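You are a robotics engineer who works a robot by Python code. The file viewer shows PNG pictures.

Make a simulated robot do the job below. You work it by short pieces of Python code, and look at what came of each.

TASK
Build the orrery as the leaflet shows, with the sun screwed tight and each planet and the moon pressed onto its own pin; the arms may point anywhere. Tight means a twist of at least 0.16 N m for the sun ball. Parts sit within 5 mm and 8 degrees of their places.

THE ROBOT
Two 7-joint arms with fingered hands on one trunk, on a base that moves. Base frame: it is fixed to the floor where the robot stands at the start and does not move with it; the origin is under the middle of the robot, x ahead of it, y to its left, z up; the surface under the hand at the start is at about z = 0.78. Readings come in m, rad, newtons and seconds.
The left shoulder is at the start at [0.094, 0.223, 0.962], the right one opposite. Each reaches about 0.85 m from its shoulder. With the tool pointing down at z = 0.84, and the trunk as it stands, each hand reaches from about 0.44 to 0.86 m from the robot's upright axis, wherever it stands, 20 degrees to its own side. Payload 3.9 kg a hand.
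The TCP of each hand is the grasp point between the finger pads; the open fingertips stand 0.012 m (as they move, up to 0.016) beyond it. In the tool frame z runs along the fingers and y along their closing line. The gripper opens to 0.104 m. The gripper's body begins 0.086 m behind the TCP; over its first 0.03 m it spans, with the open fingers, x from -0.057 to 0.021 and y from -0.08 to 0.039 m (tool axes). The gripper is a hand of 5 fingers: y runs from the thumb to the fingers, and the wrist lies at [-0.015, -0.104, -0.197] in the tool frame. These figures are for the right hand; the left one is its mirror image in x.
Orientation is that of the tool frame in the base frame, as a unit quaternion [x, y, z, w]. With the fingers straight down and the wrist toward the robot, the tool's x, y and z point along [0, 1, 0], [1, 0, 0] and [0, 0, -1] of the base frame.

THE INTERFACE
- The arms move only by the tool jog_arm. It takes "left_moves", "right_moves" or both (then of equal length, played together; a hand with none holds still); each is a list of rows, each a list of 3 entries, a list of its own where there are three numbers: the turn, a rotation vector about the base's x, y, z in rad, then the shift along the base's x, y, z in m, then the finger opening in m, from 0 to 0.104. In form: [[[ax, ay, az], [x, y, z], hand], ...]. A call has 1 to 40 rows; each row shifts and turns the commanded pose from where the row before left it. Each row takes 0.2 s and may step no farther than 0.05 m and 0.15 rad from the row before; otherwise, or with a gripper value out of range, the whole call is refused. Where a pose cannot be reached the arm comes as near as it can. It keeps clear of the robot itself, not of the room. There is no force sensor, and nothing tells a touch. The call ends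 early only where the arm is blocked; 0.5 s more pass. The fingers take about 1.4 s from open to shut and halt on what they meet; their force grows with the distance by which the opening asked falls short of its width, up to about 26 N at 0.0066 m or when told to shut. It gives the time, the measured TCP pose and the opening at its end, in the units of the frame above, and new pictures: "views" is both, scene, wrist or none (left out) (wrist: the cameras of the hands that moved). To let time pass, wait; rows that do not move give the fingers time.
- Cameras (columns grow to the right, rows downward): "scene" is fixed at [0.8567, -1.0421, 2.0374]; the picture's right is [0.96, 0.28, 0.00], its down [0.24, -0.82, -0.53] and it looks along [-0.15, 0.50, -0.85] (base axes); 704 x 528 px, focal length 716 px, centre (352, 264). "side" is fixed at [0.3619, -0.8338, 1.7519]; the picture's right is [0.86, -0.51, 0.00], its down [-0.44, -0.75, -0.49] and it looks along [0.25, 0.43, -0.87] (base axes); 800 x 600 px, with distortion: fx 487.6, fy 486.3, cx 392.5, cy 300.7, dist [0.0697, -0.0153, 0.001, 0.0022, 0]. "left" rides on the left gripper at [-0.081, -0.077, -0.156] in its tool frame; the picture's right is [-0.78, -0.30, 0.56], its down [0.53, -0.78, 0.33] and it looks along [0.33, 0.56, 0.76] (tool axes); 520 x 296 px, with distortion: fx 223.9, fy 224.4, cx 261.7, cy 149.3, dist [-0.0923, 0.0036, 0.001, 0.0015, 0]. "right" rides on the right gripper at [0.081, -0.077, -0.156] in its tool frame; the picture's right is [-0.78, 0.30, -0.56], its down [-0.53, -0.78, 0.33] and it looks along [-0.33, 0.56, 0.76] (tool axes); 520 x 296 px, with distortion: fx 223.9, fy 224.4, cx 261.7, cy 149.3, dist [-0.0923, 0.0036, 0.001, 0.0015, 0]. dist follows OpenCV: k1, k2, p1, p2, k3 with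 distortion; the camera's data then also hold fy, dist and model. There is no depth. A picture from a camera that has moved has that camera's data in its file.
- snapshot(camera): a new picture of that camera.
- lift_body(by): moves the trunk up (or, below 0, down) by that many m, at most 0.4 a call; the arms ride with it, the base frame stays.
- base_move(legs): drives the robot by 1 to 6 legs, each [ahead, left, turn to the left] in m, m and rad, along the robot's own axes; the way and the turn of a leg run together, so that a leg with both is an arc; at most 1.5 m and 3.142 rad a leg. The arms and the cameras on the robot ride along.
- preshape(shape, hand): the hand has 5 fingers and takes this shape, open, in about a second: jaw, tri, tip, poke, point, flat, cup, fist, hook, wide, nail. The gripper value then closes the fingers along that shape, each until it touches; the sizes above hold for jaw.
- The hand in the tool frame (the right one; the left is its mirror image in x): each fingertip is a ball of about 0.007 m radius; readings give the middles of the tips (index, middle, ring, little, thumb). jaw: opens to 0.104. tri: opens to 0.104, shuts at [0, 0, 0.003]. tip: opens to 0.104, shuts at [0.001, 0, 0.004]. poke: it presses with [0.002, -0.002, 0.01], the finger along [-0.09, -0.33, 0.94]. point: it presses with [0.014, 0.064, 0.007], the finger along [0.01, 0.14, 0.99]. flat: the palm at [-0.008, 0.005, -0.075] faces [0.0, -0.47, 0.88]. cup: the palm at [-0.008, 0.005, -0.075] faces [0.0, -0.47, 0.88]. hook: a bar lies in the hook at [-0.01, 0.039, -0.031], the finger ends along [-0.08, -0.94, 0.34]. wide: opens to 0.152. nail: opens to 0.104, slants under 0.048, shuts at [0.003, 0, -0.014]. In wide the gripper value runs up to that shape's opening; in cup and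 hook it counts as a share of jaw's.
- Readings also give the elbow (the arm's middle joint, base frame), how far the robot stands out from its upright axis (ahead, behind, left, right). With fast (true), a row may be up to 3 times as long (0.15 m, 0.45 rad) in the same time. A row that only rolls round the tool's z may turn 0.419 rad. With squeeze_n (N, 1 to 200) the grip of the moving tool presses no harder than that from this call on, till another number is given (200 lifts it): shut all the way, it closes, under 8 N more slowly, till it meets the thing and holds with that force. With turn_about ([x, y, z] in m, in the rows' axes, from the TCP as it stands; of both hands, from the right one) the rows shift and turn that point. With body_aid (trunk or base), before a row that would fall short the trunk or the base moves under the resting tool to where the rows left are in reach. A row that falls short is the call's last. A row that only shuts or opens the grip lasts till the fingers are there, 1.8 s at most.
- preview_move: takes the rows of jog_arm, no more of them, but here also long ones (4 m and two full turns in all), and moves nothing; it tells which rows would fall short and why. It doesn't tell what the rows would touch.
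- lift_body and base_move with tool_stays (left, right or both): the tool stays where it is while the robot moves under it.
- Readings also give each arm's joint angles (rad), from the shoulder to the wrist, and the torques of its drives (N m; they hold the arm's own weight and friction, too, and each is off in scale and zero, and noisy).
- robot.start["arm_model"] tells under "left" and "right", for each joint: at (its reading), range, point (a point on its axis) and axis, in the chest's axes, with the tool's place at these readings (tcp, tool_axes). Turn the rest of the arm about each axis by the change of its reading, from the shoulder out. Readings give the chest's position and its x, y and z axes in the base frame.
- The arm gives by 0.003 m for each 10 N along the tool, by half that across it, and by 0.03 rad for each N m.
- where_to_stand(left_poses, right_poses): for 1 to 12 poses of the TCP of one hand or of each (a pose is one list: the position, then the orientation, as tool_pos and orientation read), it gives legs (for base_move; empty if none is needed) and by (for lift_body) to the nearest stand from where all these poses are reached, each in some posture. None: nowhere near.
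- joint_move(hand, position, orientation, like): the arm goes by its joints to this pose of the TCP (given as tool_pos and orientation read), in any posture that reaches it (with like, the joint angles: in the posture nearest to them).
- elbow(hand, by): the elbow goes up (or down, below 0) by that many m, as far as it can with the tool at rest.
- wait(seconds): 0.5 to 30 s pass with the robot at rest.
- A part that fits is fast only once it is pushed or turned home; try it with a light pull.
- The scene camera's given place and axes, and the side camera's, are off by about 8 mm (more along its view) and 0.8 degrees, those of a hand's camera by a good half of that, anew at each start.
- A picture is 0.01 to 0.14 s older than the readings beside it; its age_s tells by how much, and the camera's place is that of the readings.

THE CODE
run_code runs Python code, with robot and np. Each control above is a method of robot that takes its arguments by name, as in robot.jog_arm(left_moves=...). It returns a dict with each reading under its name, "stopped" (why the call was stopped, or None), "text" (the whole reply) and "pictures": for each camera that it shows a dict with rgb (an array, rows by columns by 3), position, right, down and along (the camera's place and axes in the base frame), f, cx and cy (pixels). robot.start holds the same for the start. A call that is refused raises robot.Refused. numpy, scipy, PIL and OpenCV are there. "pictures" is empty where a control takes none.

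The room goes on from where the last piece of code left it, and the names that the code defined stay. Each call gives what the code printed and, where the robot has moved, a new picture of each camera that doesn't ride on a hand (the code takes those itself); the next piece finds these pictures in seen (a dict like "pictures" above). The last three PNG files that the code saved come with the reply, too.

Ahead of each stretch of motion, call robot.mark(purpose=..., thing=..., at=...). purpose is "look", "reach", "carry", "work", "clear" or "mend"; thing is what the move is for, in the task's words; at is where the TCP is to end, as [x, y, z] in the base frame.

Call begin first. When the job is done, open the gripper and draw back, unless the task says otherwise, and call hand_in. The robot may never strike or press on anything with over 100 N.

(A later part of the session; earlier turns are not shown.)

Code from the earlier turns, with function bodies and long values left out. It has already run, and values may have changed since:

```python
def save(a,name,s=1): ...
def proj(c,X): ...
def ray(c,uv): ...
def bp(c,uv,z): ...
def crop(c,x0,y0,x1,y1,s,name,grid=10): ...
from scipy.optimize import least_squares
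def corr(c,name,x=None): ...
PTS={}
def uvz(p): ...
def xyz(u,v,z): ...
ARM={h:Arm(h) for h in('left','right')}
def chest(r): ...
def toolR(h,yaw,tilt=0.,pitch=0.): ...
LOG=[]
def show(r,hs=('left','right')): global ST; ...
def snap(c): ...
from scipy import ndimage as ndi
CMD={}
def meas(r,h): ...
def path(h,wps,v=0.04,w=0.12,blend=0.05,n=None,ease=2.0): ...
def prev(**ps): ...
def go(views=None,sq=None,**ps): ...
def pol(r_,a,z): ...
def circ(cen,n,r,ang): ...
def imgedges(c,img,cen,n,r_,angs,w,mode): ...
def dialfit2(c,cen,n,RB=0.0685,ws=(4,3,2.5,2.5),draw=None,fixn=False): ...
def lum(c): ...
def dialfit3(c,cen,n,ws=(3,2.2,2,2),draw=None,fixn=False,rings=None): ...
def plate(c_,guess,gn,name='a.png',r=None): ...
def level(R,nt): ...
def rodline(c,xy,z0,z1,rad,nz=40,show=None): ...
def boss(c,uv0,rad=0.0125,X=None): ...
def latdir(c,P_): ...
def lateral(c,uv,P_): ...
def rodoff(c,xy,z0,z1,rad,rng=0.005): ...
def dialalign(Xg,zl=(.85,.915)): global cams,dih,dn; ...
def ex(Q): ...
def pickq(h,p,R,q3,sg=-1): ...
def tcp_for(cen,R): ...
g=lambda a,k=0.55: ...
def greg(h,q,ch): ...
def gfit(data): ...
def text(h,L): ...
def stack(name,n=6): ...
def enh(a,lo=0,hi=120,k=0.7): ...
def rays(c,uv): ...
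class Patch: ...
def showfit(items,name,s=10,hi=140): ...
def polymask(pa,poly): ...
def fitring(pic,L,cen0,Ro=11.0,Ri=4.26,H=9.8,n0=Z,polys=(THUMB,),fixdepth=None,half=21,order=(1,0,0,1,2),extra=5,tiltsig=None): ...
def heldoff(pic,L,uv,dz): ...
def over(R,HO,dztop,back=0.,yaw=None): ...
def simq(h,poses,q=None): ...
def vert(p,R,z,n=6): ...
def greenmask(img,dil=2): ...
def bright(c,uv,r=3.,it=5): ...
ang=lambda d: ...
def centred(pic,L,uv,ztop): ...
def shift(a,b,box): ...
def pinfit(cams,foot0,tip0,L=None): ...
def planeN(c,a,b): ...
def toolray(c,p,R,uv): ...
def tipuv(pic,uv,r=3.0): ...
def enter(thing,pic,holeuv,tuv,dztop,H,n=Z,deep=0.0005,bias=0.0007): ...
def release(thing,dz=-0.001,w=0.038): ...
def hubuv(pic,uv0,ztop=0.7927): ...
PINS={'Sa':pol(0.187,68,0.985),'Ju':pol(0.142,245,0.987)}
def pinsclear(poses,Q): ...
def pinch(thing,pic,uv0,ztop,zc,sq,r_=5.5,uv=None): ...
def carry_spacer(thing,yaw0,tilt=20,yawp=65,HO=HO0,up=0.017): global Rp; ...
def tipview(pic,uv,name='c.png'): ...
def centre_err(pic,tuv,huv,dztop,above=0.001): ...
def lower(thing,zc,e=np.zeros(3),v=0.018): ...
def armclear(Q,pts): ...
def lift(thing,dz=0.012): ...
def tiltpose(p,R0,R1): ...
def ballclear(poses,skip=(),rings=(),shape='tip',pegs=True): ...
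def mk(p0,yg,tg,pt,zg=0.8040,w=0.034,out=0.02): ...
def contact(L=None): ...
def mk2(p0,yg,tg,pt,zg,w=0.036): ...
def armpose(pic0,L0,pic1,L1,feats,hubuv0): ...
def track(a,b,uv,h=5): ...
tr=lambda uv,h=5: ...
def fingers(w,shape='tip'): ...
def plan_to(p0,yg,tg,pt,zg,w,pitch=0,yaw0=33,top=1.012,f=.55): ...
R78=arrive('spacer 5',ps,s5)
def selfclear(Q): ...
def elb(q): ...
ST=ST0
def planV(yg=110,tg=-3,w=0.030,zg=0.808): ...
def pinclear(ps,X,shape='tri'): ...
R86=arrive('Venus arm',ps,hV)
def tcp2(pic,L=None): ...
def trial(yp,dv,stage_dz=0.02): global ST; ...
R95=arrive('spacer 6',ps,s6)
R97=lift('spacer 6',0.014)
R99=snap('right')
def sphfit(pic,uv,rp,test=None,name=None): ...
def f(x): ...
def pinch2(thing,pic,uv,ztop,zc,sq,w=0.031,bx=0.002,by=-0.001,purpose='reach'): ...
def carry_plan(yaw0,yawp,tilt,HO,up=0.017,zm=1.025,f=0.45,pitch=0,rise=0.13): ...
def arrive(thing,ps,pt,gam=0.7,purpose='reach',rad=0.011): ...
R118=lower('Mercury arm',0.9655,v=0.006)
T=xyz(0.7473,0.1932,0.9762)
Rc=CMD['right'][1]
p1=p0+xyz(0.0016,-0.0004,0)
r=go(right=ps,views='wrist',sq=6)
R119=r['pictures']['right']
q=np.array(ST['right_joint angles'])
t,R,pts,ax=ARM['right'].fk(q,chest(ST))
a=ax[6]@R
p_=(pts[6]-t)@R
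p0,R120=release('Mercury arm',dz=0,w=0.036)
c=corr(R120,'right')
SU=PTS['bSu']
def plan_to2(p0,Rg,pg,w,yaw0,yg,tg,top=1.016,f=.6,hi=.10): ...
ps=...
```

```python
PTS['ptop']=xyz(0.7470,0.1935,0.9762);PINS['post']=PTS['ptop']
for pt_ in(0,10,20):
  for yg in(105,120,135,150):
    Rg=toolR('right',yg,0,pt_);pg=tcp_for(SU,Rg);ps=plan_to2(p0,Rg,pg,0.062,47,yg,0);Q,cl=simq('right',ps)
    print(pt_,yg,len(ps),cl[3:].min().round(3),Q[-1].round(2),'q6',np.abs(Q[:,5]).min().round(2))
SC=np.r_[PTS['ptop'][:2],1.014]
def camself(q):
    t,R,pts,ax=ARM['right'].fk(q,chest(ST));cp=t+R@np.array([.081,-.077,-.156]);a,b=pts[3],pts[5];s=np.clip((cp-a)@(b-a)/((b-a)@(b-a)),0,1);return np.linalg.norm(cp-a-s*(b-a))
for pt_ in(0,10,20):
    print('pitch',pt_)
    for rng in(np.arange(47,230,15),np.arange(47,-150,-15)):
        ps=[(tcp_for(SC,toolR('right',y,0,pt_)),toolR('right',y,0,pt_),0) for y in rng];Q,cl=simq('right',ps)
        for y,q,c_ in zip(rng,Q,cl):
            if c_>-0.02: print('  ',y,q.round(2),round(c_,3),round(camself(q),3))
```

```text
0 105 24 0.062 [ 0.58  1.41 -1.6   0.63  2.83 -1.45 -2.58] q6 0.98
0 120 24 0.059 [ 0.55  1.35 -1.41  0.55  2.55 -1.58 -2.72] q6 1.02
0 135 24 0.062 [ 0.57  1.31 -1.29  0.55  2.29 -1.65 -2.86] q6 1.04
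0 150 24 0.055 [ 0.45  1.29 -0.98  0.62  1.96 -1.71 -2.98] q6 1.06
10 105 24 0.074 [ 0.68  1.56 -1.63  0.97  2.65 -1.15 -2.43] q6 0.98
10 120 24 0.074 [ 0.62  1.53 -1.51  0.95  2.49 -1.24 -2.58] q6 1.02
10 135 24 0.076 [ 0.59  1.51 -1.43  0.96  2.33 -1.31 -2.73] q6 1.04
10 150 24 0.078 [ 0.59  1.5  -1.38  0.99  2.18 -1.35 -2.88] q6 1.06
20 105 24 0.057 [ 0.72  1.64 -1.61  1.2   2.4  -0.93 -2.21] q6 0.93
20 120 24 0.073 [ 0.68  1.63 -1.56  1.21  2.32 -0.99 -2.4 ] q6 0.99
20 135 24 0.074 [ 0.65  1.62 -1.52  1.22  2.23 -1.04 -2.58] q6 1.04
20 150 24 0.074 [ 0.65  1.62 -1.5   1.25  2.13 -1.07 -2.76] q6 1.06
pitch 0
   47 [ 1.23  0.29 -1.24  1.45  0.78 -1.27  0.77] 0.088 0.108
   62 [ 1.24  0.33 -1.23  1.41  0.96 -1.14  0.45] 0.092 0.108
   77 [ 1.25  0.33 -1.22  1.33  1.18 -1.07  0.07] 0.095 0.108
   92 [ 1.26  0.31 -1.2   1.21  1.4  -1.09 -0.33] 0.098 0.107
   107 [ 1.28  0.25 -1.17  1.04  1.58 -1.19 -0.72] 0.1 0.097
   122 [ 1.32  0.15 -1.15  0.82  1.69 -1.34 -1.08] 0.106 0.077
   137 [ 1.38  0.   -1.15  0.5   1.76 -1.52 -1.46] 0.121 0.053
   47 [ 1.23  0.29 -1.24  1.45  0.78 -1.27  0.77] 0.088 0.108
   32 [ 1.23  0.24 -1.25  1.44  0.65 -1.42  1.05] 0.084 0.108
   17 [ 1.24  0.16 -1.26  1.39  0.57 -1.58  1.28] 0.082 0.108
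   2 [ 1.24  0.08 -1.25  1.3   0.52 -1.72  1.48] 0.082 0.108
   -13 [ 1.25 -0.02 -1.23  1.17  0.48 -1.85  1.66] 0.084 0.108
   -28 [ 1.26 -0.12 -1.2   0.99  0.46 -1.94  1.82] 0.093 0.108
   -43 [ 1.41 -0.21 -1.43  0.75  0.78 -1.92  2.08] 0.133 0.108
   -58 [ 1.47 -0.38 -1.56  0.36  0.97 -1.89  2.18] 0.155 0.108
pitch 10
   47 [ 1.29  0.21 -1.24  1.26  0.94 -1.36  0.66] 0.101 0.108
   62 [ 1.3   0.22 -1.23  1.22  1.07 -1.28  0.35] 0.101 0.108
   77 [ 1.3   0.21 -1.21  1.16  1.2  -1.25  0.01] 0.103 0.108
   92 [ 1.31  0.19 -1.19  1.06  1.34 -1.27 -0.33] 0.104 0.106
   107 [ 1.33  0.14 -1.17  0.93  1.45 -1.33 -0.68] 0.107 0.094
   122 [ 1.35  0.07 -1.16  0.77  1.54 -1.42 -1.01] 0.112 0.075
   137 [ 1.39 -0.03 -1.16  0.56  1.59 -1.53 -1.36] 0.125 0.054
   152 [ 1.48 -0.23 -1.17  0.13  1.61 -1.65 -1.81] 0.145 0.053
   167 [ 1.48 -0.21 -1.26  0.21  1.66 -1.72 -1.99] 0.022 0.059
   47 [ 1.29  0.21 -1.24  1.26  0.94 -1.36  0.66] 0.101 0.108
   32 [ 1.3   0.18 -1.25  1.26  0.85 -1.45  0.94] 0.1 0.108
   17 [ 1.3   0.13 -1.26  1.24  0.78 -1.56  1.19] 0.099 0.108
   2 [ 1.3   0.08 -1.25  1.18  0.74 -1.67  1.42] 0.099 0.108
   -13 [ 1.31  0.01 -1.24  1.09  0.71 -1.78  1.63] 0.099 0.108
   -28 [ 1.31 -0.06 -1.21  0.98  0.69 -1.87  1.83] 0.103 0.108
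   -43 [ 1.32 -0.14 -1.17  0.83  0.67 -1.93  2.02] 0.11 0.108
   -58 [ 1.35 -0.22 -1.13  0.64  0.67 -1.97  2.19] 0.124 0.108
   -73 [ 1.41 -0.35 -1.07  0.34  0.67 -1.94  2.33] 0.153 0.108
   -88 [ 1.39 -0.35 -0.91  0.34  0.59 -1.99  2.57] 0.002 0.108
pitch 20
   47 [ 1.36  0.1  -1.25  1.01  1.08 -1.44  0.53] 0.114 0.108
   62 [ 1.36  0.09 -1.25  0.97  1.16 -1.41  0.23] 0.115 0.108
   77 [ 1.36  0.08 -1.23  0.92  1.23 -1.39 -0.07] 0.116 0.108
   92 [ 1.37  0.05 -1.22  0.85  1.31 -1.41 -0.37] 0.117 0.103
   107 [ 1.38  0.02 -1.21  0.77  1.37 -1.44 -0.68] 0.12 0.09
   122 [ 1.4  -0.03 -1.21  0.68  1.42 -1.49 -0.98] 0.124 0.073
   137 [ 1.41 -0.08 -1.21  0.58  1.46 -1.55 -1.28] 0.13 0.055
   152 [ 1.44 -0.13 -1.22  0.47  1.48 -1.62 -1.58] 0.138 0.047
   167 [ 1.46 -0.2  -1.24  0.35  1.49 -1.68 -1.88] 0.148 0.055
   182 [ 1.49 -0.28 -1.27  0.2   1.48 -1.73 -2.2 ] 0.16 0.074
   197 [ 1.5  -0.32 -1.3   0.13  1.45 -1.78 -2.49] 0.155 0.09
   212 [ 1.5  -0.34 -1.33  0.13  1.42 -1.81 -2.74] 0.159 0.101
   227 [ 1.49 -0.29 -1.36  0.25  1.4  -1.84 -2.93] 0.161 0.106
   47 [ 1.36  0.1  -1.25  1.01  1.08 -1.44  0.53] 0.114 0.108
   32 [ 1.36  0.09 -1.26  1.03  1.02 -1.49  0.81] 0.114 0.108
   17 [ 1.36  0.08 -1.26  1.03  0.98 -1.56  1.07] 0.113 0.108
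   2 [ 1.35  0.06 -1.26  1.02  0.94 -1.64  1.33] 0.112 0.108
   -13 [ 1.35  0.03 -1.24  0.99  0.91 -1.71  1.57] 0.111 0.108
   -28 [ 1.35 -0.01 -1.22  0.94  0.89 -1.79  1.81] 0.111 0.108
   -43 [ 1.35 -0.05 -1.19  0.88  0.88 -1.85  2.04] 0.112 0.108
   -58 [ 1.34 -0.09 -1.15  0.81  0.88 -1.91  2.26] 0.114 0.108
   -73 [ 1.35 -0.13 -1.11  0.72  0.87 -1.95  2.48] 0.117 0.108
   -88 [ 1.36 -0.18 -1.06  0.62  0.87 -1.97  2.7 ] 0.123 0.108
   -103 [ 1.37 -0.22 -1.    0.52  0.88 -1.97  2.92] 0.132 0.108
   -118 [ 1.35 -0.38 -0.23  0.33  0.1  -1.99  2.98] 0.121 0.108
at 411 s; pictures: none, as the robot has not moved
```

```python
def plan_to2(p0,Rg,pg,w,yaw0,yg,tg,pt_,top=1.016,f=.6,hi=.10):
    return path('right',[(np.r_[p0[:2],top-0.01],None,None),(np.r_[p0[:2],top+.015]+xyz(0.01,-0.05,0),None,None),(xyz(0.78,-0.2,1.03),toolR('right',yaw0+(yg-yaw0)*f,tg*f,pt_*f),w),(pg+xyz(0.015,0.02,hi),Rg,w),(pg+[0,0,.04],None,None),(pg+[0,0,.01],None,None)],v=0.042,w=0.13,blend=0.04)+[(pg,Rg,w)]
for tg,pt_ in((-10,15),(-10,20),(-6,18)):
    for yg in(115,130):
        Rg=toolR('right',yg,tg,pt_);pg=tcp_for(SU,Rg);ps=plan_to2(p0,Rg,pg,0.062,47,yg,tg,pt_);Q,cl=simq('right',ps)
        print(tg,pt_,yg,len(ps),cl[3:].min().round(3),Q[-1].round(2),'q6',np.abs(Q[:,5]).min().round(2),'cam',min(camself(q) for q in Q).round(3))
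    for rng in(np.arange(50,135,20),np.arange(30,-110,-20)):
        ps=[(tcp_for(SC,toolR('right',y,tg,pt_)),toolR('right',y,tg,pt_),0) for y in rng];Q,cl=simq('right',ps)
        for y,q,c_ in zip(rng,Q,cl): print('  ',y,q.round(2),round(c_,3),round(camself(q),3))
print([round(camself(np.array(L['right_joint angles'])),3) for L in LOG[-45:] if 'right_joint angles' in L])
```

```text
-10 15 115 24 0.065 [ 0.91  1.67 -1.88  1.17  2.65 -0.95 -2.66] q6 0.95 cam 0.092
-10 15 130 24 0.07 [ 0.82  1.63 -1.78  1.12  2.58 -1.05 -2.84] q6 1.05 cam 0.085
   50 [ 1.36  0.1  -1.32  1.13  0.93 -1.46  0.58] 0.114 0.108
   70 [ 1.35  0.15 -1.31  1.17  1.03 -1.35  0.23] 0.112 0.108
   90 [ 1.35  0.17 -1.29  1.16  1.16 -1.29 -0.17] 0.113 0.108
   110 [ 1.35  0.17 -1.27  1.11  1.32 -1.28 -0.59] 0.113 0.099
   130 [ 1.35  0.15 -1.25  1.01  1.46 -1.34 -1.02] 0.114 0.08
   30 [ 1.34  0.03 -1.27  1.06  0.82 -1.6   0.87] 0.109 0.108
   10 [ 1.35 -0.05 -1.26  0.93  0.78 -1.71  1.15] 0.112 0.108
   -10 [ 1.37 -0.13 -1.22  0.77  0.76 -1.8   1.41] 0.12 0.108
   -30 [ 1.39 -0.22 -1.18  0.55  0.75 -1.86  1.64] 0.134 0.108
   -50 [ 1.49 -0.37 -1.31  0.17  0.95 -1.82  1.83] 0.153 0.108
   -70 [ 1.45 -0.37 -0.79  0.17  0.52 -1.92  2.13] 0.052 0.108
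   -90 [ 1.43 -0.37 -0.4   0.17  0.25 -1.98  2.44] -0.007 0.108
-10 20 115 24 0.059 [ 0.96  1.71 -1.89  1.28  2.52 -0.83 -2.54] q6 0.83 cam 0.092
-10 20 130 24 0.065 [ 0.89  1.68 -1.83  1.24  2.48 -0.92 -2.76] q6 0.92 cam 0.086
   50 [ 1.39  0.04 -1.33  1.    1.   -1.49  0.52] 0.12 0.108
   70 [ 1.38  0.08 -1.33  1.05  1.07 -1.41  0.18] 0.118 0.108
   90 [ 1.38  0.11 -1.31  1.07  1.17 -1.35 -0.18] 0.117 0.107
   110 [ 1.37  0.12 -1.29  1.05  1.28 -1.34 -0.57] 0.116 0.098
   130 [ 1.37  0.11 -1.28  1.    1.4  -1.37 -0.97] 0.116 0.08
   30 [ 1.37 -0.02 -1.27  0.92  0.89 -1.61  0.81] 0.115 0.108
   10 [ 1.38 -0.08 -1.25  0.81  0.86 -1.7   1.09] 0.121 0.108
   -10 [ 1.39 -0.14 -1.22  0.68  0.84 -1.78  1.36] 0.128 0.108
   -30 [ 1.41 -0.21 -1.17  0.52  0.84 -1.84  1.62] 0.138 0.108
   -50 [ 1.45 -0.3  -1.12  0.3   0.85 -1.85  1.86] 0.155 0.108
   -70 [ 1.5  -0.38 -0.94  0.06  0.75 -1.84  2.1 ] 0.139 0.108
   -90 [ 1.44 -0.3  -0.88  0.25  0.8  -1.94  2.51] 0.097 0.108
-6 18 115 24 0.068 [ 0.86  1.66 -1.78  1.21  2.5  -0.93 -2.5 ] q6 0.93 cam 0.088
-6 18 130 24 0.071 [ 0.8   1.64 -1.71  1.19  2.43 -1.01 -2.7 ] q6 1.01 cam 0.081
   50 [ 1.37  0.09 -1.3   1.06  1.02 -1.45  0.53] 0.116 0.108
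   70 [ 1.37  0.11 -1.29  1.06  1.11 -1.38  0.16] 0.115 0.108
   90 [ 1.36  0.12 -1.27  1.03  1.23 -1.34 -0.23] 0.115 0.107
   110 [ 1.36  0.1  -1.26  0.97  1.35 -1.36 -0.64] 0.115 0.095
   130 [ 1.37  0.07 -1.24  0.88  1.45 -1.42 -1.05] 0.117 0.074
   30 [ 1.34  0.04 -1.24  1.02  0.89 -1.57  0.84] 0.109 0.108
   10 [ 1.35 -0.01 -1.23  0.95  0.84 -1.68  1.15] 0.11 0.108
   -10 [ 1.35 -0.07 -1.21  0.85  0.81 -1.77  1.44] 0.114 0.108
   -30 [ 1.36 -0.13 -1.16  0.73  0.8  -1.86  1.72] 0.12 0.108
   -50 [ 1.38 -0.2  -1.11  0.58  0.79 -1.91  1.99] 0.13 0.108
   -70 [ 1.41 -0.27 -1.04  0.39  0.8  -1.93  2.25] 0.144 0.108
   -90 [ 1.48 -0.36 -0.97  0.13  0.83 -1.88  2.49] 0.151 0.108
[0.106, 0.106, 0.106, 0.104, 0.106, 0.106, 0.106, 0.107, 0.107, 0.108, 0.108, 0.108, 0.108, 0.108, 0.108, 0.108, 0.108, 0.108, 0.106, 0.106, 0.105, 0.105, 0.106, 0.106, 0.106, 0.099, 0.107, 0.107, 0.104, 0.104, 0.105, 0.09, 0.094, 0.094, 0.094, 0.079, 0.079, 0.089, 0.089, 0.088, 0.108, 0.108, 0.108, 0.108, 0.108]
at 411 s; pictures: none, as the robot has not moved
```

```python
Rg=toolR('right',120,-6,18);BO=np.array([0.0,0.0,0.002]);pg=SU-Rg@BO-xyz(0.0003,0.001,0)
ps=plan_to2(p0,Rg,pg,0.062,47,120,-6,18);Q,cl=simq('right',ps)
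print({k:pinclear(ps[:10],PINS[k],'tri').min().round(3) for k in PINS},ballclear(ps,shape='tri'));prev(right=ps)
R121=arrive('sun ball',ps,SU,rad=0.0215);L121=dict(ST);print(ST['right_fingertips'])
```

```text
{'Sa': 0.148, 'Ju': 0.065, 'post': 0.018, 'Ma': 0.083, 'Ea': 0.052, 'Mo': 0.056, 'Ve': 0.036, 'Me': 0.026} (0.0075, 'bSu', 0, 22)
every row is in reach
right fingertips at the last pose, as now bent (base frame): [[0.453, -0.771, 0.828], [0.469, -0.768, 0.83], [0.481, -0.778, 0.899], [0.491, -0.775, 0.906], [0.468, -0.817, 0.846]]
24 cl 0.068 minq6 0.96 [ 0.83  1.65 -1.76  1.19  2.49 -0.96 -2.58]
right meas-cmd uvz [ 0.9569  2.4156 -1.1917] mm [ 0.0011  0.0042 -0.0056]
clock 417.4 stopped None
right uvz [ 0.7082 -0.5834  0.8407] w 0.06 q [ 0.79  1.67 -1.71  1.22  2.47 -0.95 -2.54] el [ 0.5128 -0.5653  1.274 ] clr 0.068
["right joints allow a turn about the tool's z of: [2.269, -1.745]"]
[ 0.24 -0.8  -0.34  0.46 -0.44  0.21 -0.22] tcp2 [ 0.7076 -0.5842  0.841 ]
[[0.0092, 0.0373, 0.0042], [-0.0091, 0.0381, 0.0044], [-0.0252, -0.0076, -0.0562], [-0.037, -0.0075, -0.0615], [-0.0008, -0.038, 0.0031]]
at 417 s; pictures: scene, side, a.png, b.png
```

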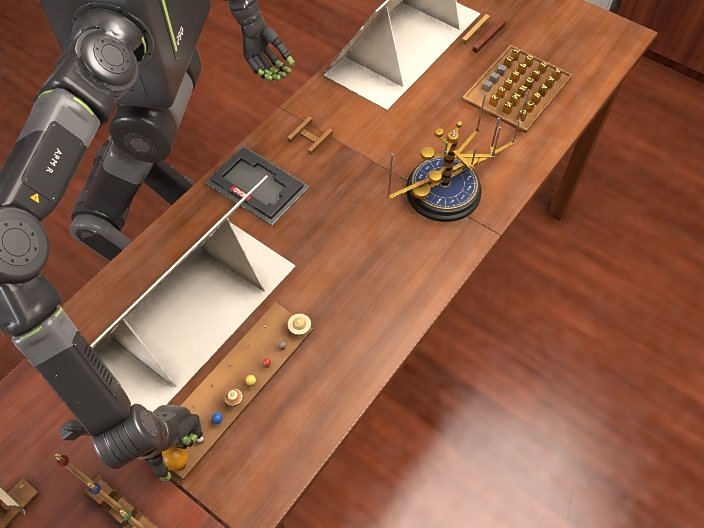

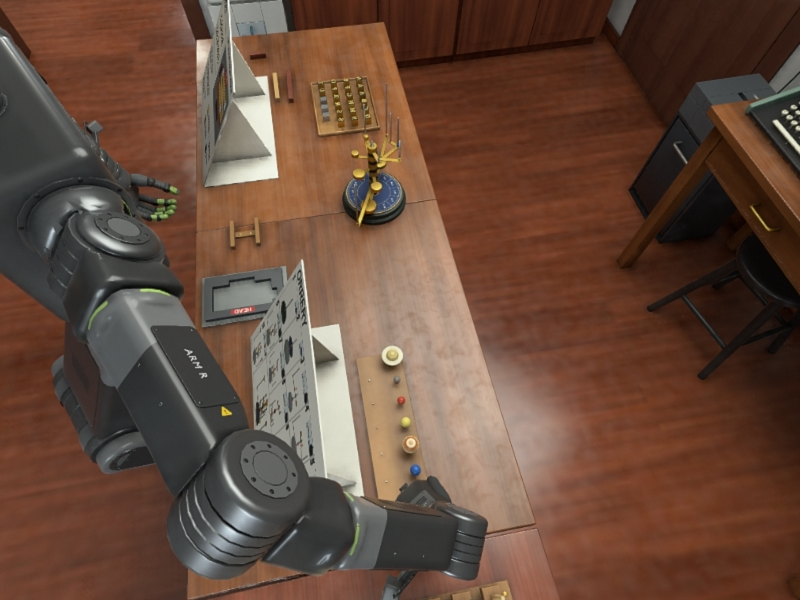

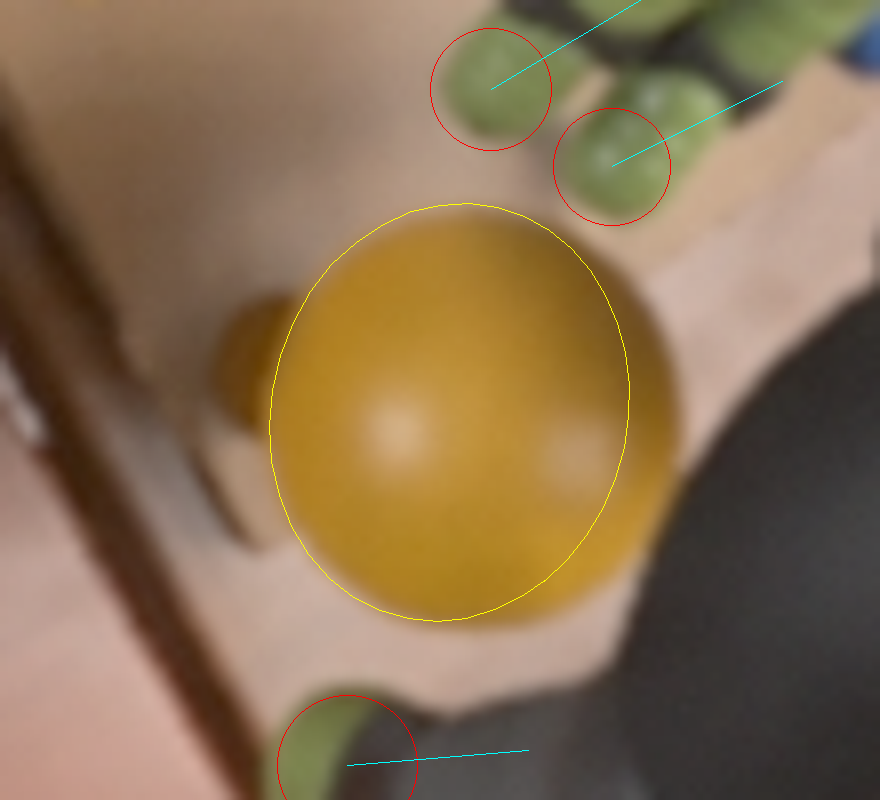

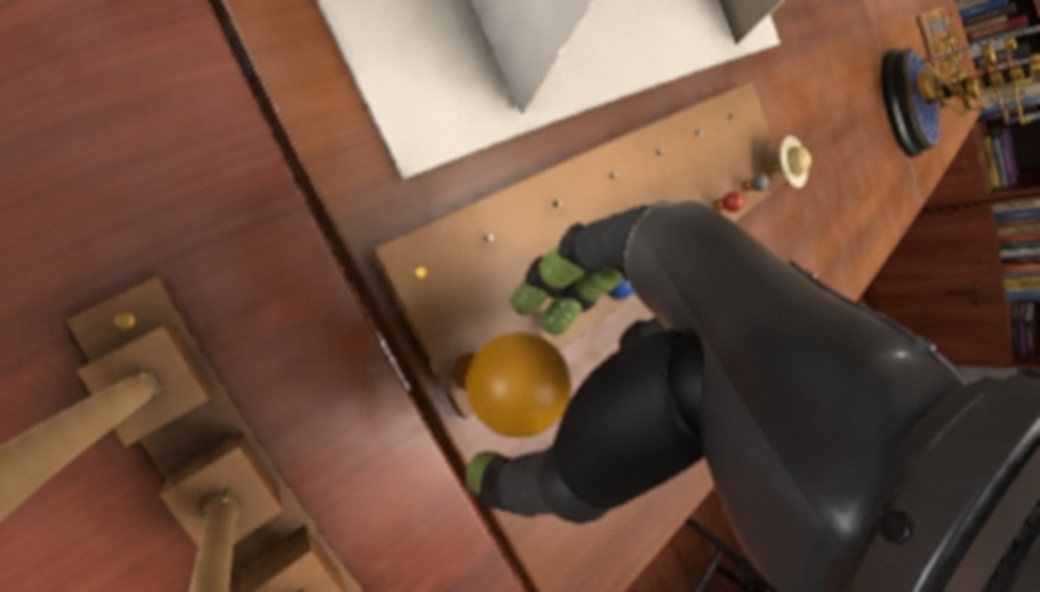

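```python
def avg(n=4):
    ps_=[snap('right') for _ in range(n)];o=dict(ps_[0]);o['rgb']=np.mean([x['rgb'].astype(float) for x in ps_],0).round().astype(np.uint8);o['position']=np.mean([x['position'] for x in ps_],0);return o
def sphfit(pic,uv,rp,test=None,rng=.2,score=None,ret=False):
    c=corr(pic,'right');a=pic['rgb'].astype(float);s=(a[...,0]-a[...,2])/(a[...,0]+a[...,2]+10) if score is None else score(a);s=ndi.gaussian_filter(s,.6);pts=[]
    for t in np.linspace(0,2*np.pi,72,endpoint=False):
        rr=np.linspace(rp*(1-rng),rp*(1+rng),80);x=uv[0]+rr*np.cos(t);y=uv[1]+rr*np.sin(t)
        if x.min()<1 or y.min()<1 or x.max()>518 or y.max()>294 or (test and not test(np.degrees(t))): continue
        v=ndi.map_coordinates(s,[y,x],order=3);i=np.argmin(np.gradient(v));pts.append((x[i],y[i]))
    D=np.array([ray(c,q_) for q_ in pts]);D=D.reshape(len(pts),-1)[:,-3:];D/=np.linalg.norm(D,axis=1)[:,None]
    f=lambda x:(np.arccos(D@(x[:3]/np.linalg.norm(x[:3])))-x[3])*224
    m=np.array(ray(c,uv)).ravel()[-3:];s_=least_squares(f,np.r_[m/np.linalg.norm(m),rp/224],loss='cauchy',f_scale=.3);d=s_.x[:3]/np.linalg.norm(s_.x[:3])
    print(len(pts),'med res',np.median(np.abs(s_.fun)).round(2),'ang',s_.x[3].round(4),'px',proj(c,c['position']+d*.2)[0].round(2));return c['position'],d,s_.x[3]
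A=avg();F=[sphfit(R78,(150,219),47),sphfit(R99,(303,280),34,lambda t:t>200 or t<10),sphfit(R95,(324,286),35,lambda t:t>200 or t<10),sphfit(A,(259,192),26,lambda t:not(5<t<50 or 170<t<220))]
def f(x): return np.concatenate([np.r_[np.cross(d,x[:3]-o),(np.linalg.norm(x[:3]-o)*np.sin(a)-x[3])*3] for o,d,a in F])*1000
s_=least_squares(f,np.r_[PTS['bSu'],0.023]);print(uvz(s_.x[:3]),s_.x[3],s_.fun.round(1))
p,R=meas(ST,'right');o,d,a=F[-1]
for r_ in(0.0215,0.022,0.0225): X=o+d*r_/np.sin(a);print(r_,uvz(X),(X-tcp2(A)[0])@R*1000)
crop(enh(A['rgb'].astype(float),0,130),218,165,248,205,20,'a.png',grid=5)
```

```text
72 med res 0.53 ang 0.1818 px [151.04 216.34]
33 med res 0.06 ang 0.1254 px [302.32 280.36]
33 med res 0.09 ang 0.1249 px [322.32 285.8 ]
55 med res 0.1 ang 0.111 px [258.69 191.69]
[ 0.7076 -0.5854  0.8432] 0.020979493676842206 [-0.3 -0.1  0.   1.1 -0.2 -0.2 -0.2  0.   0.3 -0.3  0.1  0.3  0.2  0.3  0.2 -1.4]
0.0215 [ 0.7113 -0.5824  0.8358] [-3.5494  1.506   5.3921]
0.022 [ 0.7129 -0.5807  0.8319] [-5.4262  3.3225  9.0717]
0.0225 [ 0.7146 -0.5791  0.8281] [-7.303   5.139  12.7513]
at 417 s; pictures: a.png
```

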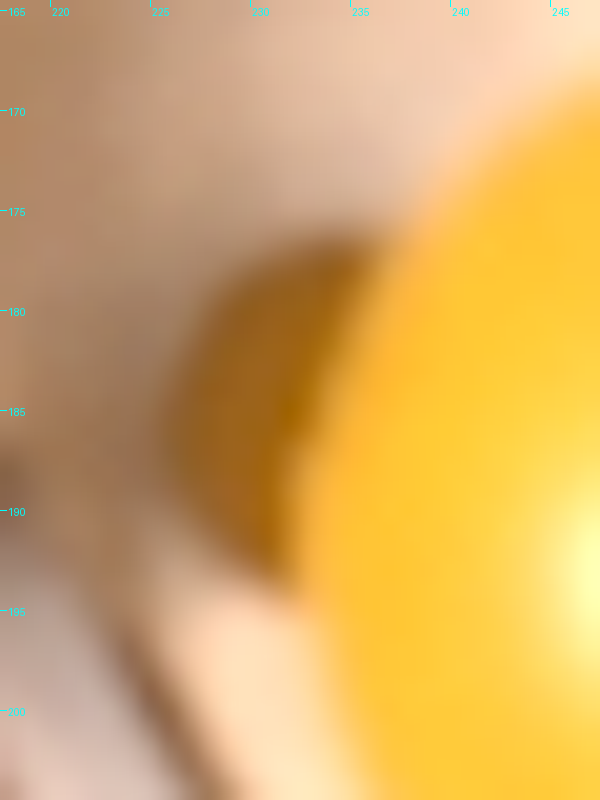

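```python
c=corr(A,'right');SU=bp(c,(258.69,191.69),0.8440);print(uvz(SU))
def stemedge(pic,uv,rp,angs,rng=.45,sc=None):
    a=pic['rgb'].astype(float);s=ndi.gaussian_filter((a[...,0]-a[...,2])/(a[...,0]+a[...,2]+10) if sc is None else sc(a),.5);pts=[]
    for t in np.radians(angs):
        rr=np.linspace(rp*(1-rng),rp*(1+rng),80);x=uv[0]+rr*np.cos(t);y=uv[1]+rr*np.sin(t);v=ndi.map_coordinates(s,[y,x],order=3);i=np.argmin(np.gradient(v));pts.append((x[i],y[i]))
    return np.array(pts)
E=stemedge(A,(234.5,185.5),9,np.arange(112,262,10))
def f(x): return [(np.linalg.norm((bp(c,e,x[0])-SU)[:2])-x[1])*1000 for e in E]
s_=least_squares(f,[0.79,0.009]);print(s_.x,np.std(s_.fun));STEM=(0.8440-s_.x[0],s_.x[1])
Rc=CMD['right'][1];tp,R=tcp2(A)[0],meas(ST,'right')[1];cur=(SU-tp)@R;print(cur*1000)
e=R@(cur-np.array([-0.0015,0.002,0.001]));print(uvz(e)*1000)
p1=CMD['right'][0]+e
robot.mark(purpose='reach',thing='sun ball',at=p1.tolist())
r=go(right=[(p1,Rc,0.054),(p1,Rc,0.05),(p1,Rc,0.0)],views='wrist',sq=12);R122=r['pictures']['right'];print(ST['right_fingertips']);contact()
save(np.hstack([np.array(crop(enh(x['rgb'].astype(float),0,170),215,140,300,240,6,None)) for x in (A,R122)]),'a.png')
```

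```text
[ 0.7077 -0.5859  0.844 ]
[0.7957 0.0084] 0.17075426149447592
[ 0.4702 -2.3885 -2.4907]
[-0.5759 -3.906   4.4425]
right meas-cmd uvz [0.6735 1.9638 0.4658] mm [ 0.0009  0.0044 -0.0036]
clock 419.3 stopped None
right uvz [ 0.7073 -0.5878  0.8468] w 0.0355 q [ 0.79  1.68 -1.7   1.22  2.47 -0.96 -2.55] el [ 0.5094 -0.5635  1.2777] clr 0.071
["right joints allow a turn about the tool's z of: [2.269, -1.571]"]
[[0.0091, 0.0246, 0.0046], [-0.0094, 0.0259, 0.004], [-0.0252, -0.0076, -0.0562], [-0.0365, -0.0085, -0.0634], [0.0001, -0.0236, 0.0031]]
F uvz [-0.3  0.4  3.8] M [ 0.06  0.13 -0.12]
Fz only 3.7 at offset [-0.056  0.058  0.   ] res [ 0.24  0.15 -0.12  0.24 -0.09 -0.06 -0.2 ]
at 419 s; pictures: scene, side, a.png
```

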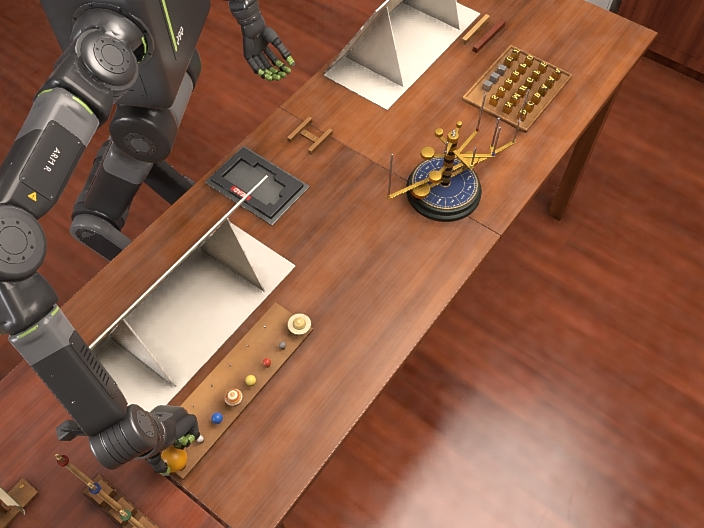

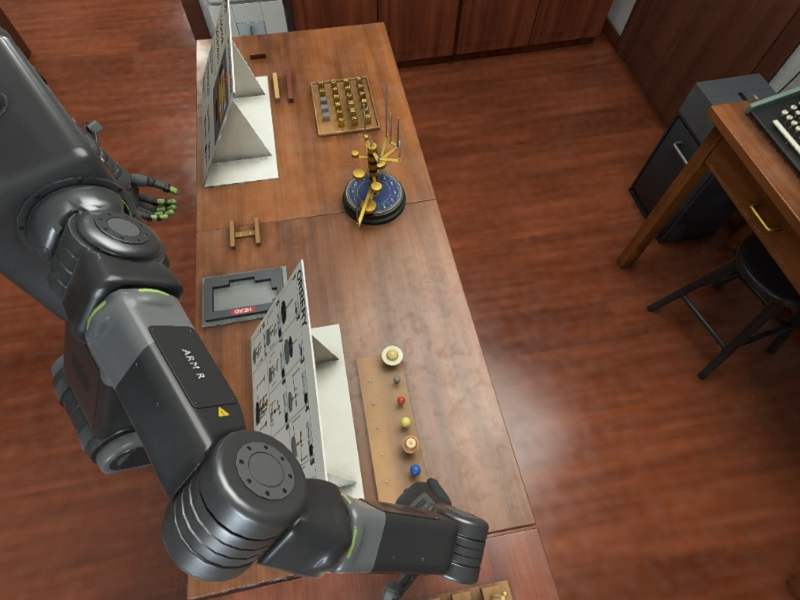

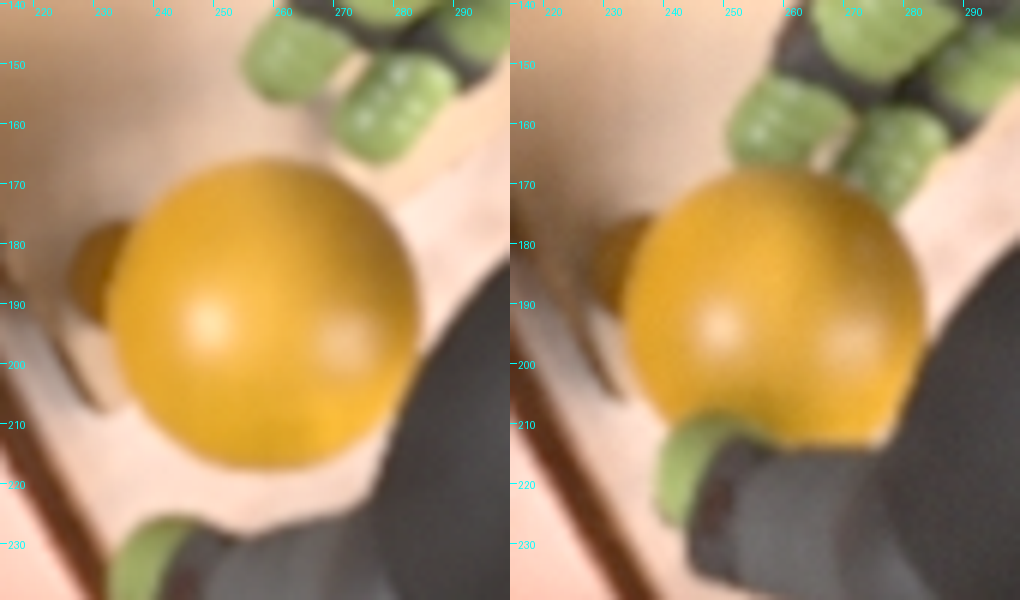

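```python
R123=lift('sun ball',0.02);L123=dict(ST);A2=avg()
tst=lambda t:(150<t<170) or (215<t<250) or (315<t<360)
f1=sphfit(R122,(259,191.5),25.5,tst);f2=sphfit(A2,(259,191.5),25.5,tst)
save(np.hstack([np.array(crop(enh(x['rgb'].astype(float),0,170),215,150,300,230,7,None)) for x in (R122,A2)]),'a.png')
Sc=snap('scene');crop(Sc['rgb'],140,420,210,490,12,'b.png')
```

```text
right meas-cmd uvz [-0.0087  0.3314 -0.3342] mm [ 0.0009  0.0044 -0.0036]
clock 420.5 stopped None
right uvz [ 0.7066 -0.5894  0.866 ] w 0.0335 q [ 0.8   1.73 -1.66  1.26  2.42 -1.   -2.51] el [ 0.4999 -0.5699  1.2873] clr 0.083
["right joints allow a turn about the tool's z of: [2.443, -1.571]"]
[[0.0089, 0.0229, 0.004], [-0.0085, 0.0249, 0.0037], [-0.0251, -0.0056, -0.0651], [-0.0369, -0.0061, -0.0702], [0.0001, -0.0236, 0.0031]] [ 0.19 -0.09  0.05  0.84 -0.3   0.18 -0.24]
19 med res 0.08 ang 0.1078 px [258.64 192.21]
19 med res 0.08 ang 0.1073 px [258.42 192.33]
at 420 s; pictures: scene, side, a.png, b.png
```

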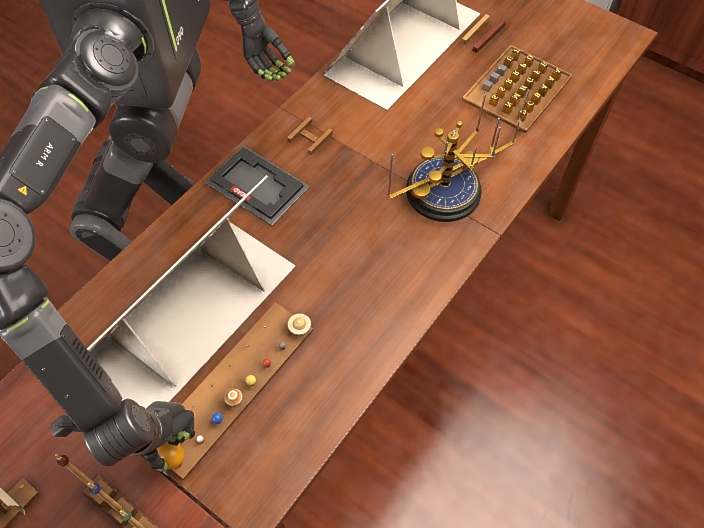

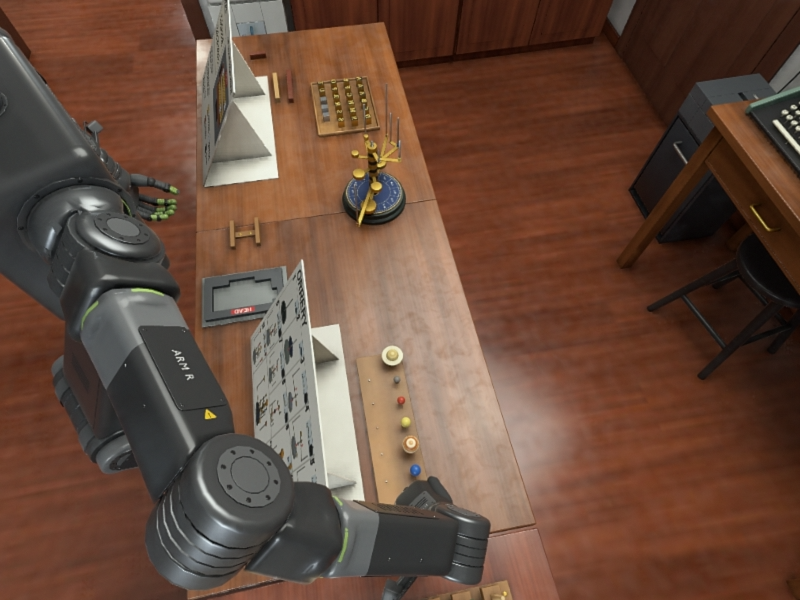

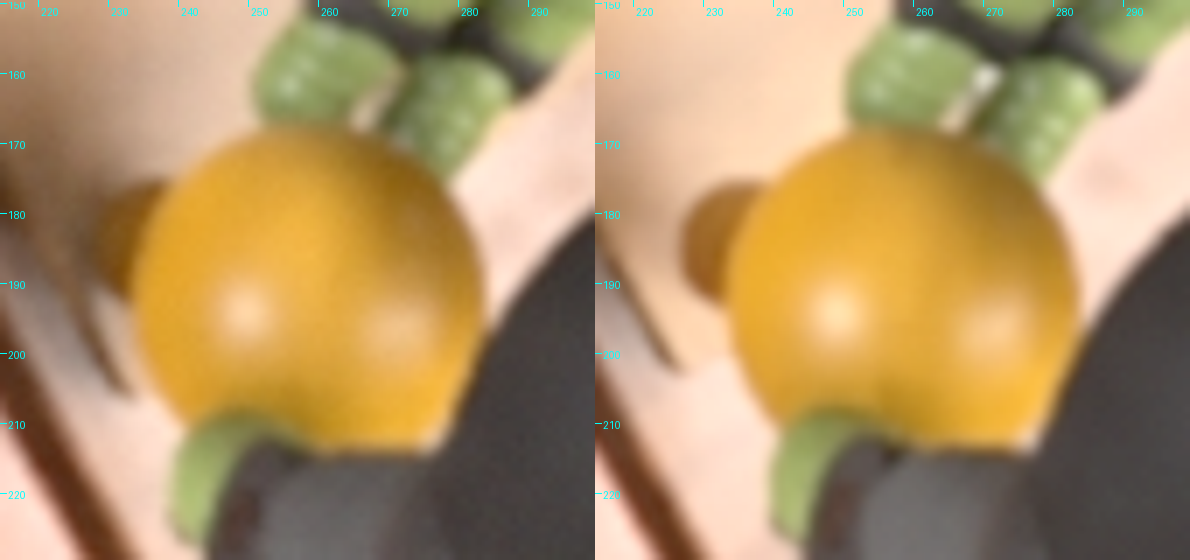

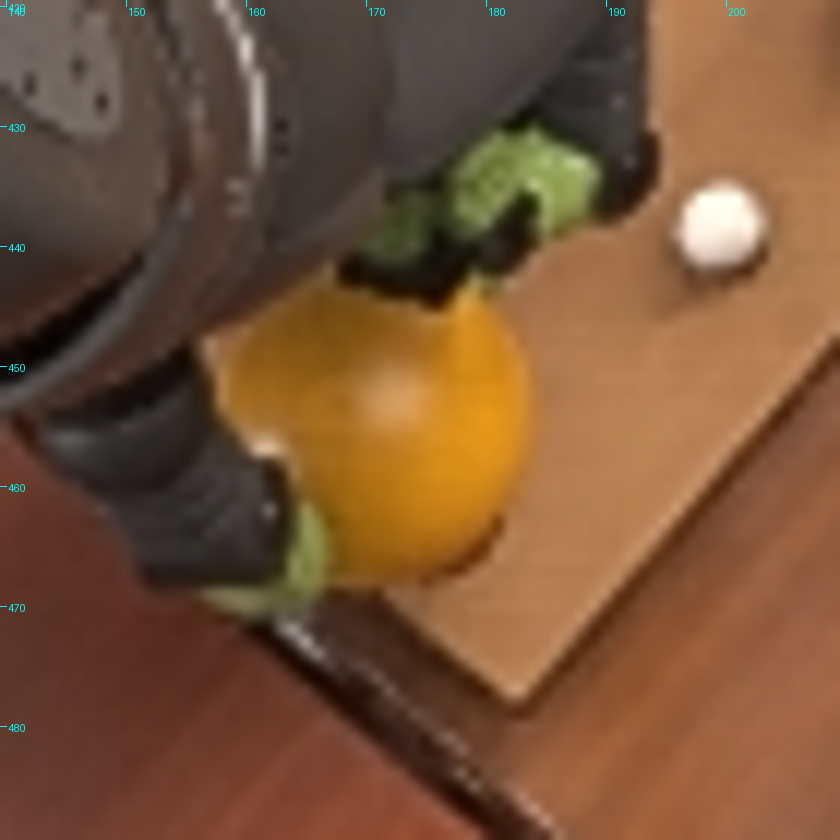

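```python
RS=0.0205
for pic,Fi,uv,rp,angs in((R95,F[2],(281,280),12,np.arange(100,262,10)),(R99,F[1],(266,275),12,np.arange(100,262,10)),(A,F[3],(234.5,185.5),9,np.arange(112,262,10)),(A2,f2,(235.5,185),9,np.arange(112,262,10))):
    c=corr(pic,'right');o,d,a=Fi;E=stemedge(pic,uv,rp,angs)
    for rs in(0.0205,0.021):
        X=o+d*rs/np.sin(a)
        def f(x): return [(np.linalg.norm((bp(c,e,X[2]-x[0])-X)[:2])-x[1])*1000 for e in E]
        s_=least_squares(f,[0.05,0.009],loss='cauchy',f_scale=.2);print(rs,uvz(X),s_.x,np.std(s_.fun).round(2))
```

```text
0.0205 [ 0.7051 -0.5879  0.8462] [0.0467 0.0089] 1.02
0.021 [ 0.7072 -0.586   0.8433] [0.0478 0.0091] 1.05
0.0205 [ 0.7055 -0.587   0.8461] [0.048  0.0083] 0.42
0.021 [ 0.7074 -0.5852  0.8431] [0.0492 0.0085] 0.43
0.0205 [ 0.7079 -0.5857  0.8435] [0.049  0.0082] 0.18
0.021 [ 0.7096 -0.584   0.8396] [0.0502 0.0084] 0.19
0.0205 [ 0.708  -0.5885  0.8618] [0.0429 0.0113] 1.28
0.021 [ 0.7097 -0.5868  0.8578] [0.044  0.0115] 1.31
at 420 s; pictures: none, as the robot has not moved
```

```python
r=robot.wait(seconds=1.5);show(r,['right']);A3=avg();f3=sphfit(A3,(259,191.5),25.5,tst);print(shift(A2,A3,(226,172,250,205)),shift(A2,A3,(262,165,288,200)),ST['right_fingertips'])
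lum=lambda a:-a.mean(2)
def sunpose(pic,uvb=(258.5,192.2),uvs=(235.5,185),angs=np.arange(115,262,8),sc=lum,L=0.050,rs=0.0082,name='a.png'):
    o,d,a=sphfit(pic,uvb,25.5,tst);X=o+d*0.196;c=corr(pic,'right');E=stemedge(pic,uvs,9,angs,sc=sc)
    def foot(x): return X+np.array([x[0],x[1],-np.sqrt(L*L-x[0]**2-x[1]**2)])
    def f(x):
        Fo=foot(x);n=(X-Fo)/L;out=[]
        for e in E:
            dd=np.array(ray(c,e)).ravel()[-3:];P_=c['position']+dd*((Fo-c['position'])@n)/(dd@n);out.append((np.linalg.norm(P_-Fo)-rs)*1000)
        return out
    s_=least_squares(f,[0.0001,0.0001],loss='cauchy',f_scale=.2,x_scale=1e-3);Fo=foot(s_.x);p,R=meas(ST,'right')
    print('ball',uvz(X),'foot',uvz(Fo),'lean mm',uvz(X-Fo)[:2]*1000,'res',np.median(np.abs(s_.fun)).round(2),'tool',(X-tcp2(pic)[1])@R*1000,(Fo-tcp2(pic)[1])@R*1000,'foot px',proj(c,Fo)[0])
    from PIL import ImageDraw
    im=crop(enh(pic['rgb'].astype(float),0,200),205,160,255,210,16,None,grid=5);dr=ImageDraw.Draw(im)
    for e in E: dr.ellipse([(e[0]-204.5)*16-2,(e[1]-159.5)*16-2,(e[0]-204.5)*16+2,(e[1]-159.5)*16+2],fill=(255,0,0))
    dr.line([tuple((q_-[204.5,159.5])*16) for q_ in proj(c,circ(Fo,(X-Fo)/L,rs,np.linspace(0,6.3,50)))],fill=(0,255,0));im.save(name)
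    return X,Fo
X,Fo=sunpose(A3)
```

```text
clock 422.0 stopped None
right uvz [ 0.7051 -0.5884  0.8679] w 0.0336 q [ 0.8   1.73 -1.66  1.27  2.42 -1.   -2.51] el [ 0.4999 -0.5699  1.2873] clr 0.083
19 med res 0.07 ang 0.1075 px [258.46 192.36]
[0.0582 0.0801] [-0.0129 -0.0248] [[0.0089, 0.0229, 0.004], [-0.0085, 0.0249, 0.0037], [-0.0261, -0.0052, -0.0653], [-0.0369, -0.0061, -0.0702], [0.0001, -0.0236, 0.0031]]
19 med res 0.04 ang 0.1075 px [258.46 192.39]
ball [ 0.7096 -0.5868  0.8584] foot [ 0.7071 -0.5863  0.8085] lean mm [ 2.444  -0.4235] res 0.22 tool [-5.2152  2.2145  7.4996] [ 1.7366 18.8731 54.1276] foot px [233.8522 183.9386]
at 422 s; pictures: scene, side, a.png
```

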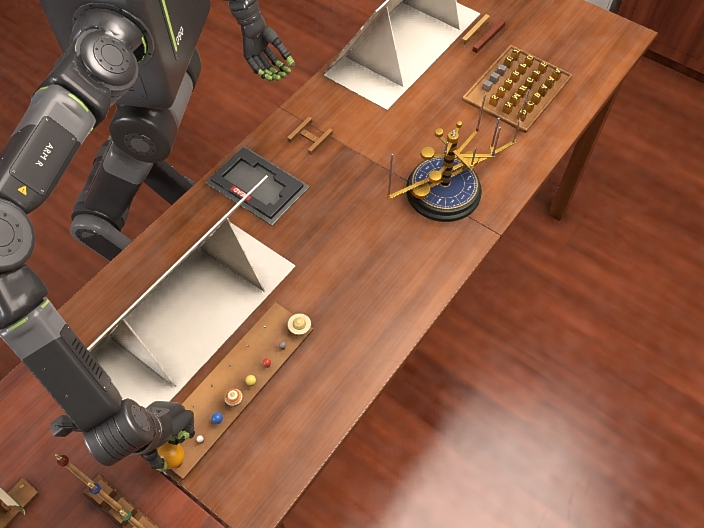

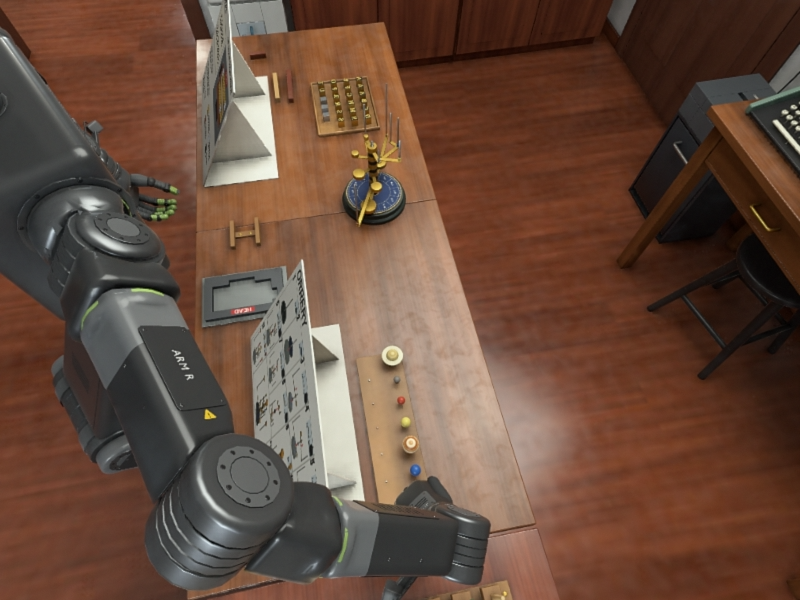

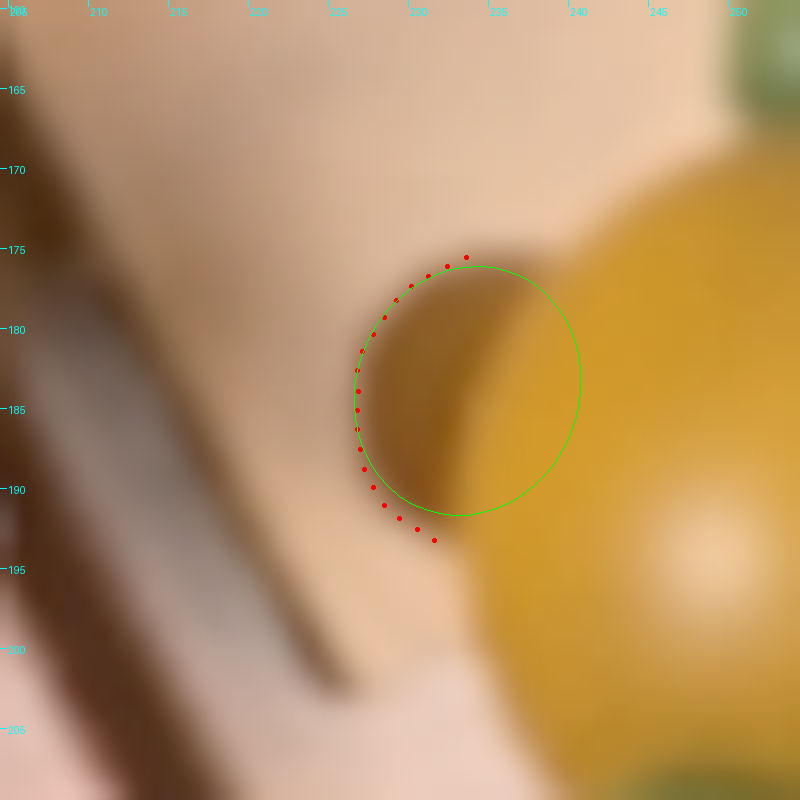

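```python
for rs in(0.0088,0.0092,0.0096): X,Fo=sunpose(A3,rs=rs,name='c.png')
FO=np.array([0.0005,0.0185,0.0545])
Rp=toolR('right',112,-6,18);pa_=over(Rp,FO,0.008,0.02);p0=CMD['right'][0].copy()
ps=[(p0+[0,0,0.006],CMD['right'][1],0)]+path('right',[(p0+xyz(0.005,0.005,0.04),None,None),(p0+xyz(0.04,0.10,0.12),None,None),(xyz(0.78,-0.16,1.06),toolR('right',115,-6,18),None),(pa_+xyz(0.005,-0.07,0.03),Rp,None),(pa_+xyz(0,-0.008,0.014),Rp,None),(pa_,Rp,None)],v=0.04,w=0.12,blend=0.04)
Q,cl=simq('right',ps);print(len(ps),cl.min().round(3),Q[-1].round(2),min(camself(q) for q in Q));print([uvz(x[0]+x[1]@FO).round(3) for x in ps[-7:]]);prev(right=ps)
```

```text
19 med res 0.04 ang 0.1075 px [258.46 192.39]
ball [ 0.7096 -0.5868  0.8584] foot [ 0.7078 -0.5861  0.8085] lean mm [ 1.7992 -0.7014] res 0.2 tool [-5.2152  2.2145  7.4996] [ 1.0449 18.8269 54.2419] foot px [234.3255 184.3158]
19 med res 0.04 ang 0.1075 px [258.46 192.39]
ball [ 0.7096 -0.5868  0.8584] foot [ 0.7082 -0.5859  0.8085] lean mm [ 1.3789 -0.9068] res 0.13 tool [-5.2152  2.2145  7.4996] [ 0.5815 18.8155 54.3057] foot px [234.654  184.5493]
19 med res 0.04 ang 0.1075 px [258.46 192.39]
ball [ 0.7096 -0.5868  0.8584] foot [ 0.7085 -0.5854  0.8085] lean mm [ 1.0511 -1.3554] res 0.07 tool [-5.2152  2.2145  7.4996] [ 0.0766 19.0462 54.2831] foot px [235.1325 184.5856]
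24 0.082 [ 1.39  0.04 -1.15  0.84  1.31 -1.43 -0.75] 0.06781442270299261
[array([ 0.777, -0.008,  1.009]), array([0.775, 0.032, 1.01 ]), array([0.773, 0.072, 1.012]), array([0.771, 0.113, 1.013]), array([0.769, 0.152, 1.009]), array([0.766, 0.192, 0.995]), array([0.766, 0.201, 0.984])]
every row is in reach
right fingertips at the last pose, as now bent (base frame): [[0.775, -0.053, 1.03], [0.793, -0.05, 1.031], [0.802, -0.057, 1.108], [0.813, -0.056, 1.113], [0.784, -0.097, 1.046]]
at 422 s; pictures: scene, side, c.png
```

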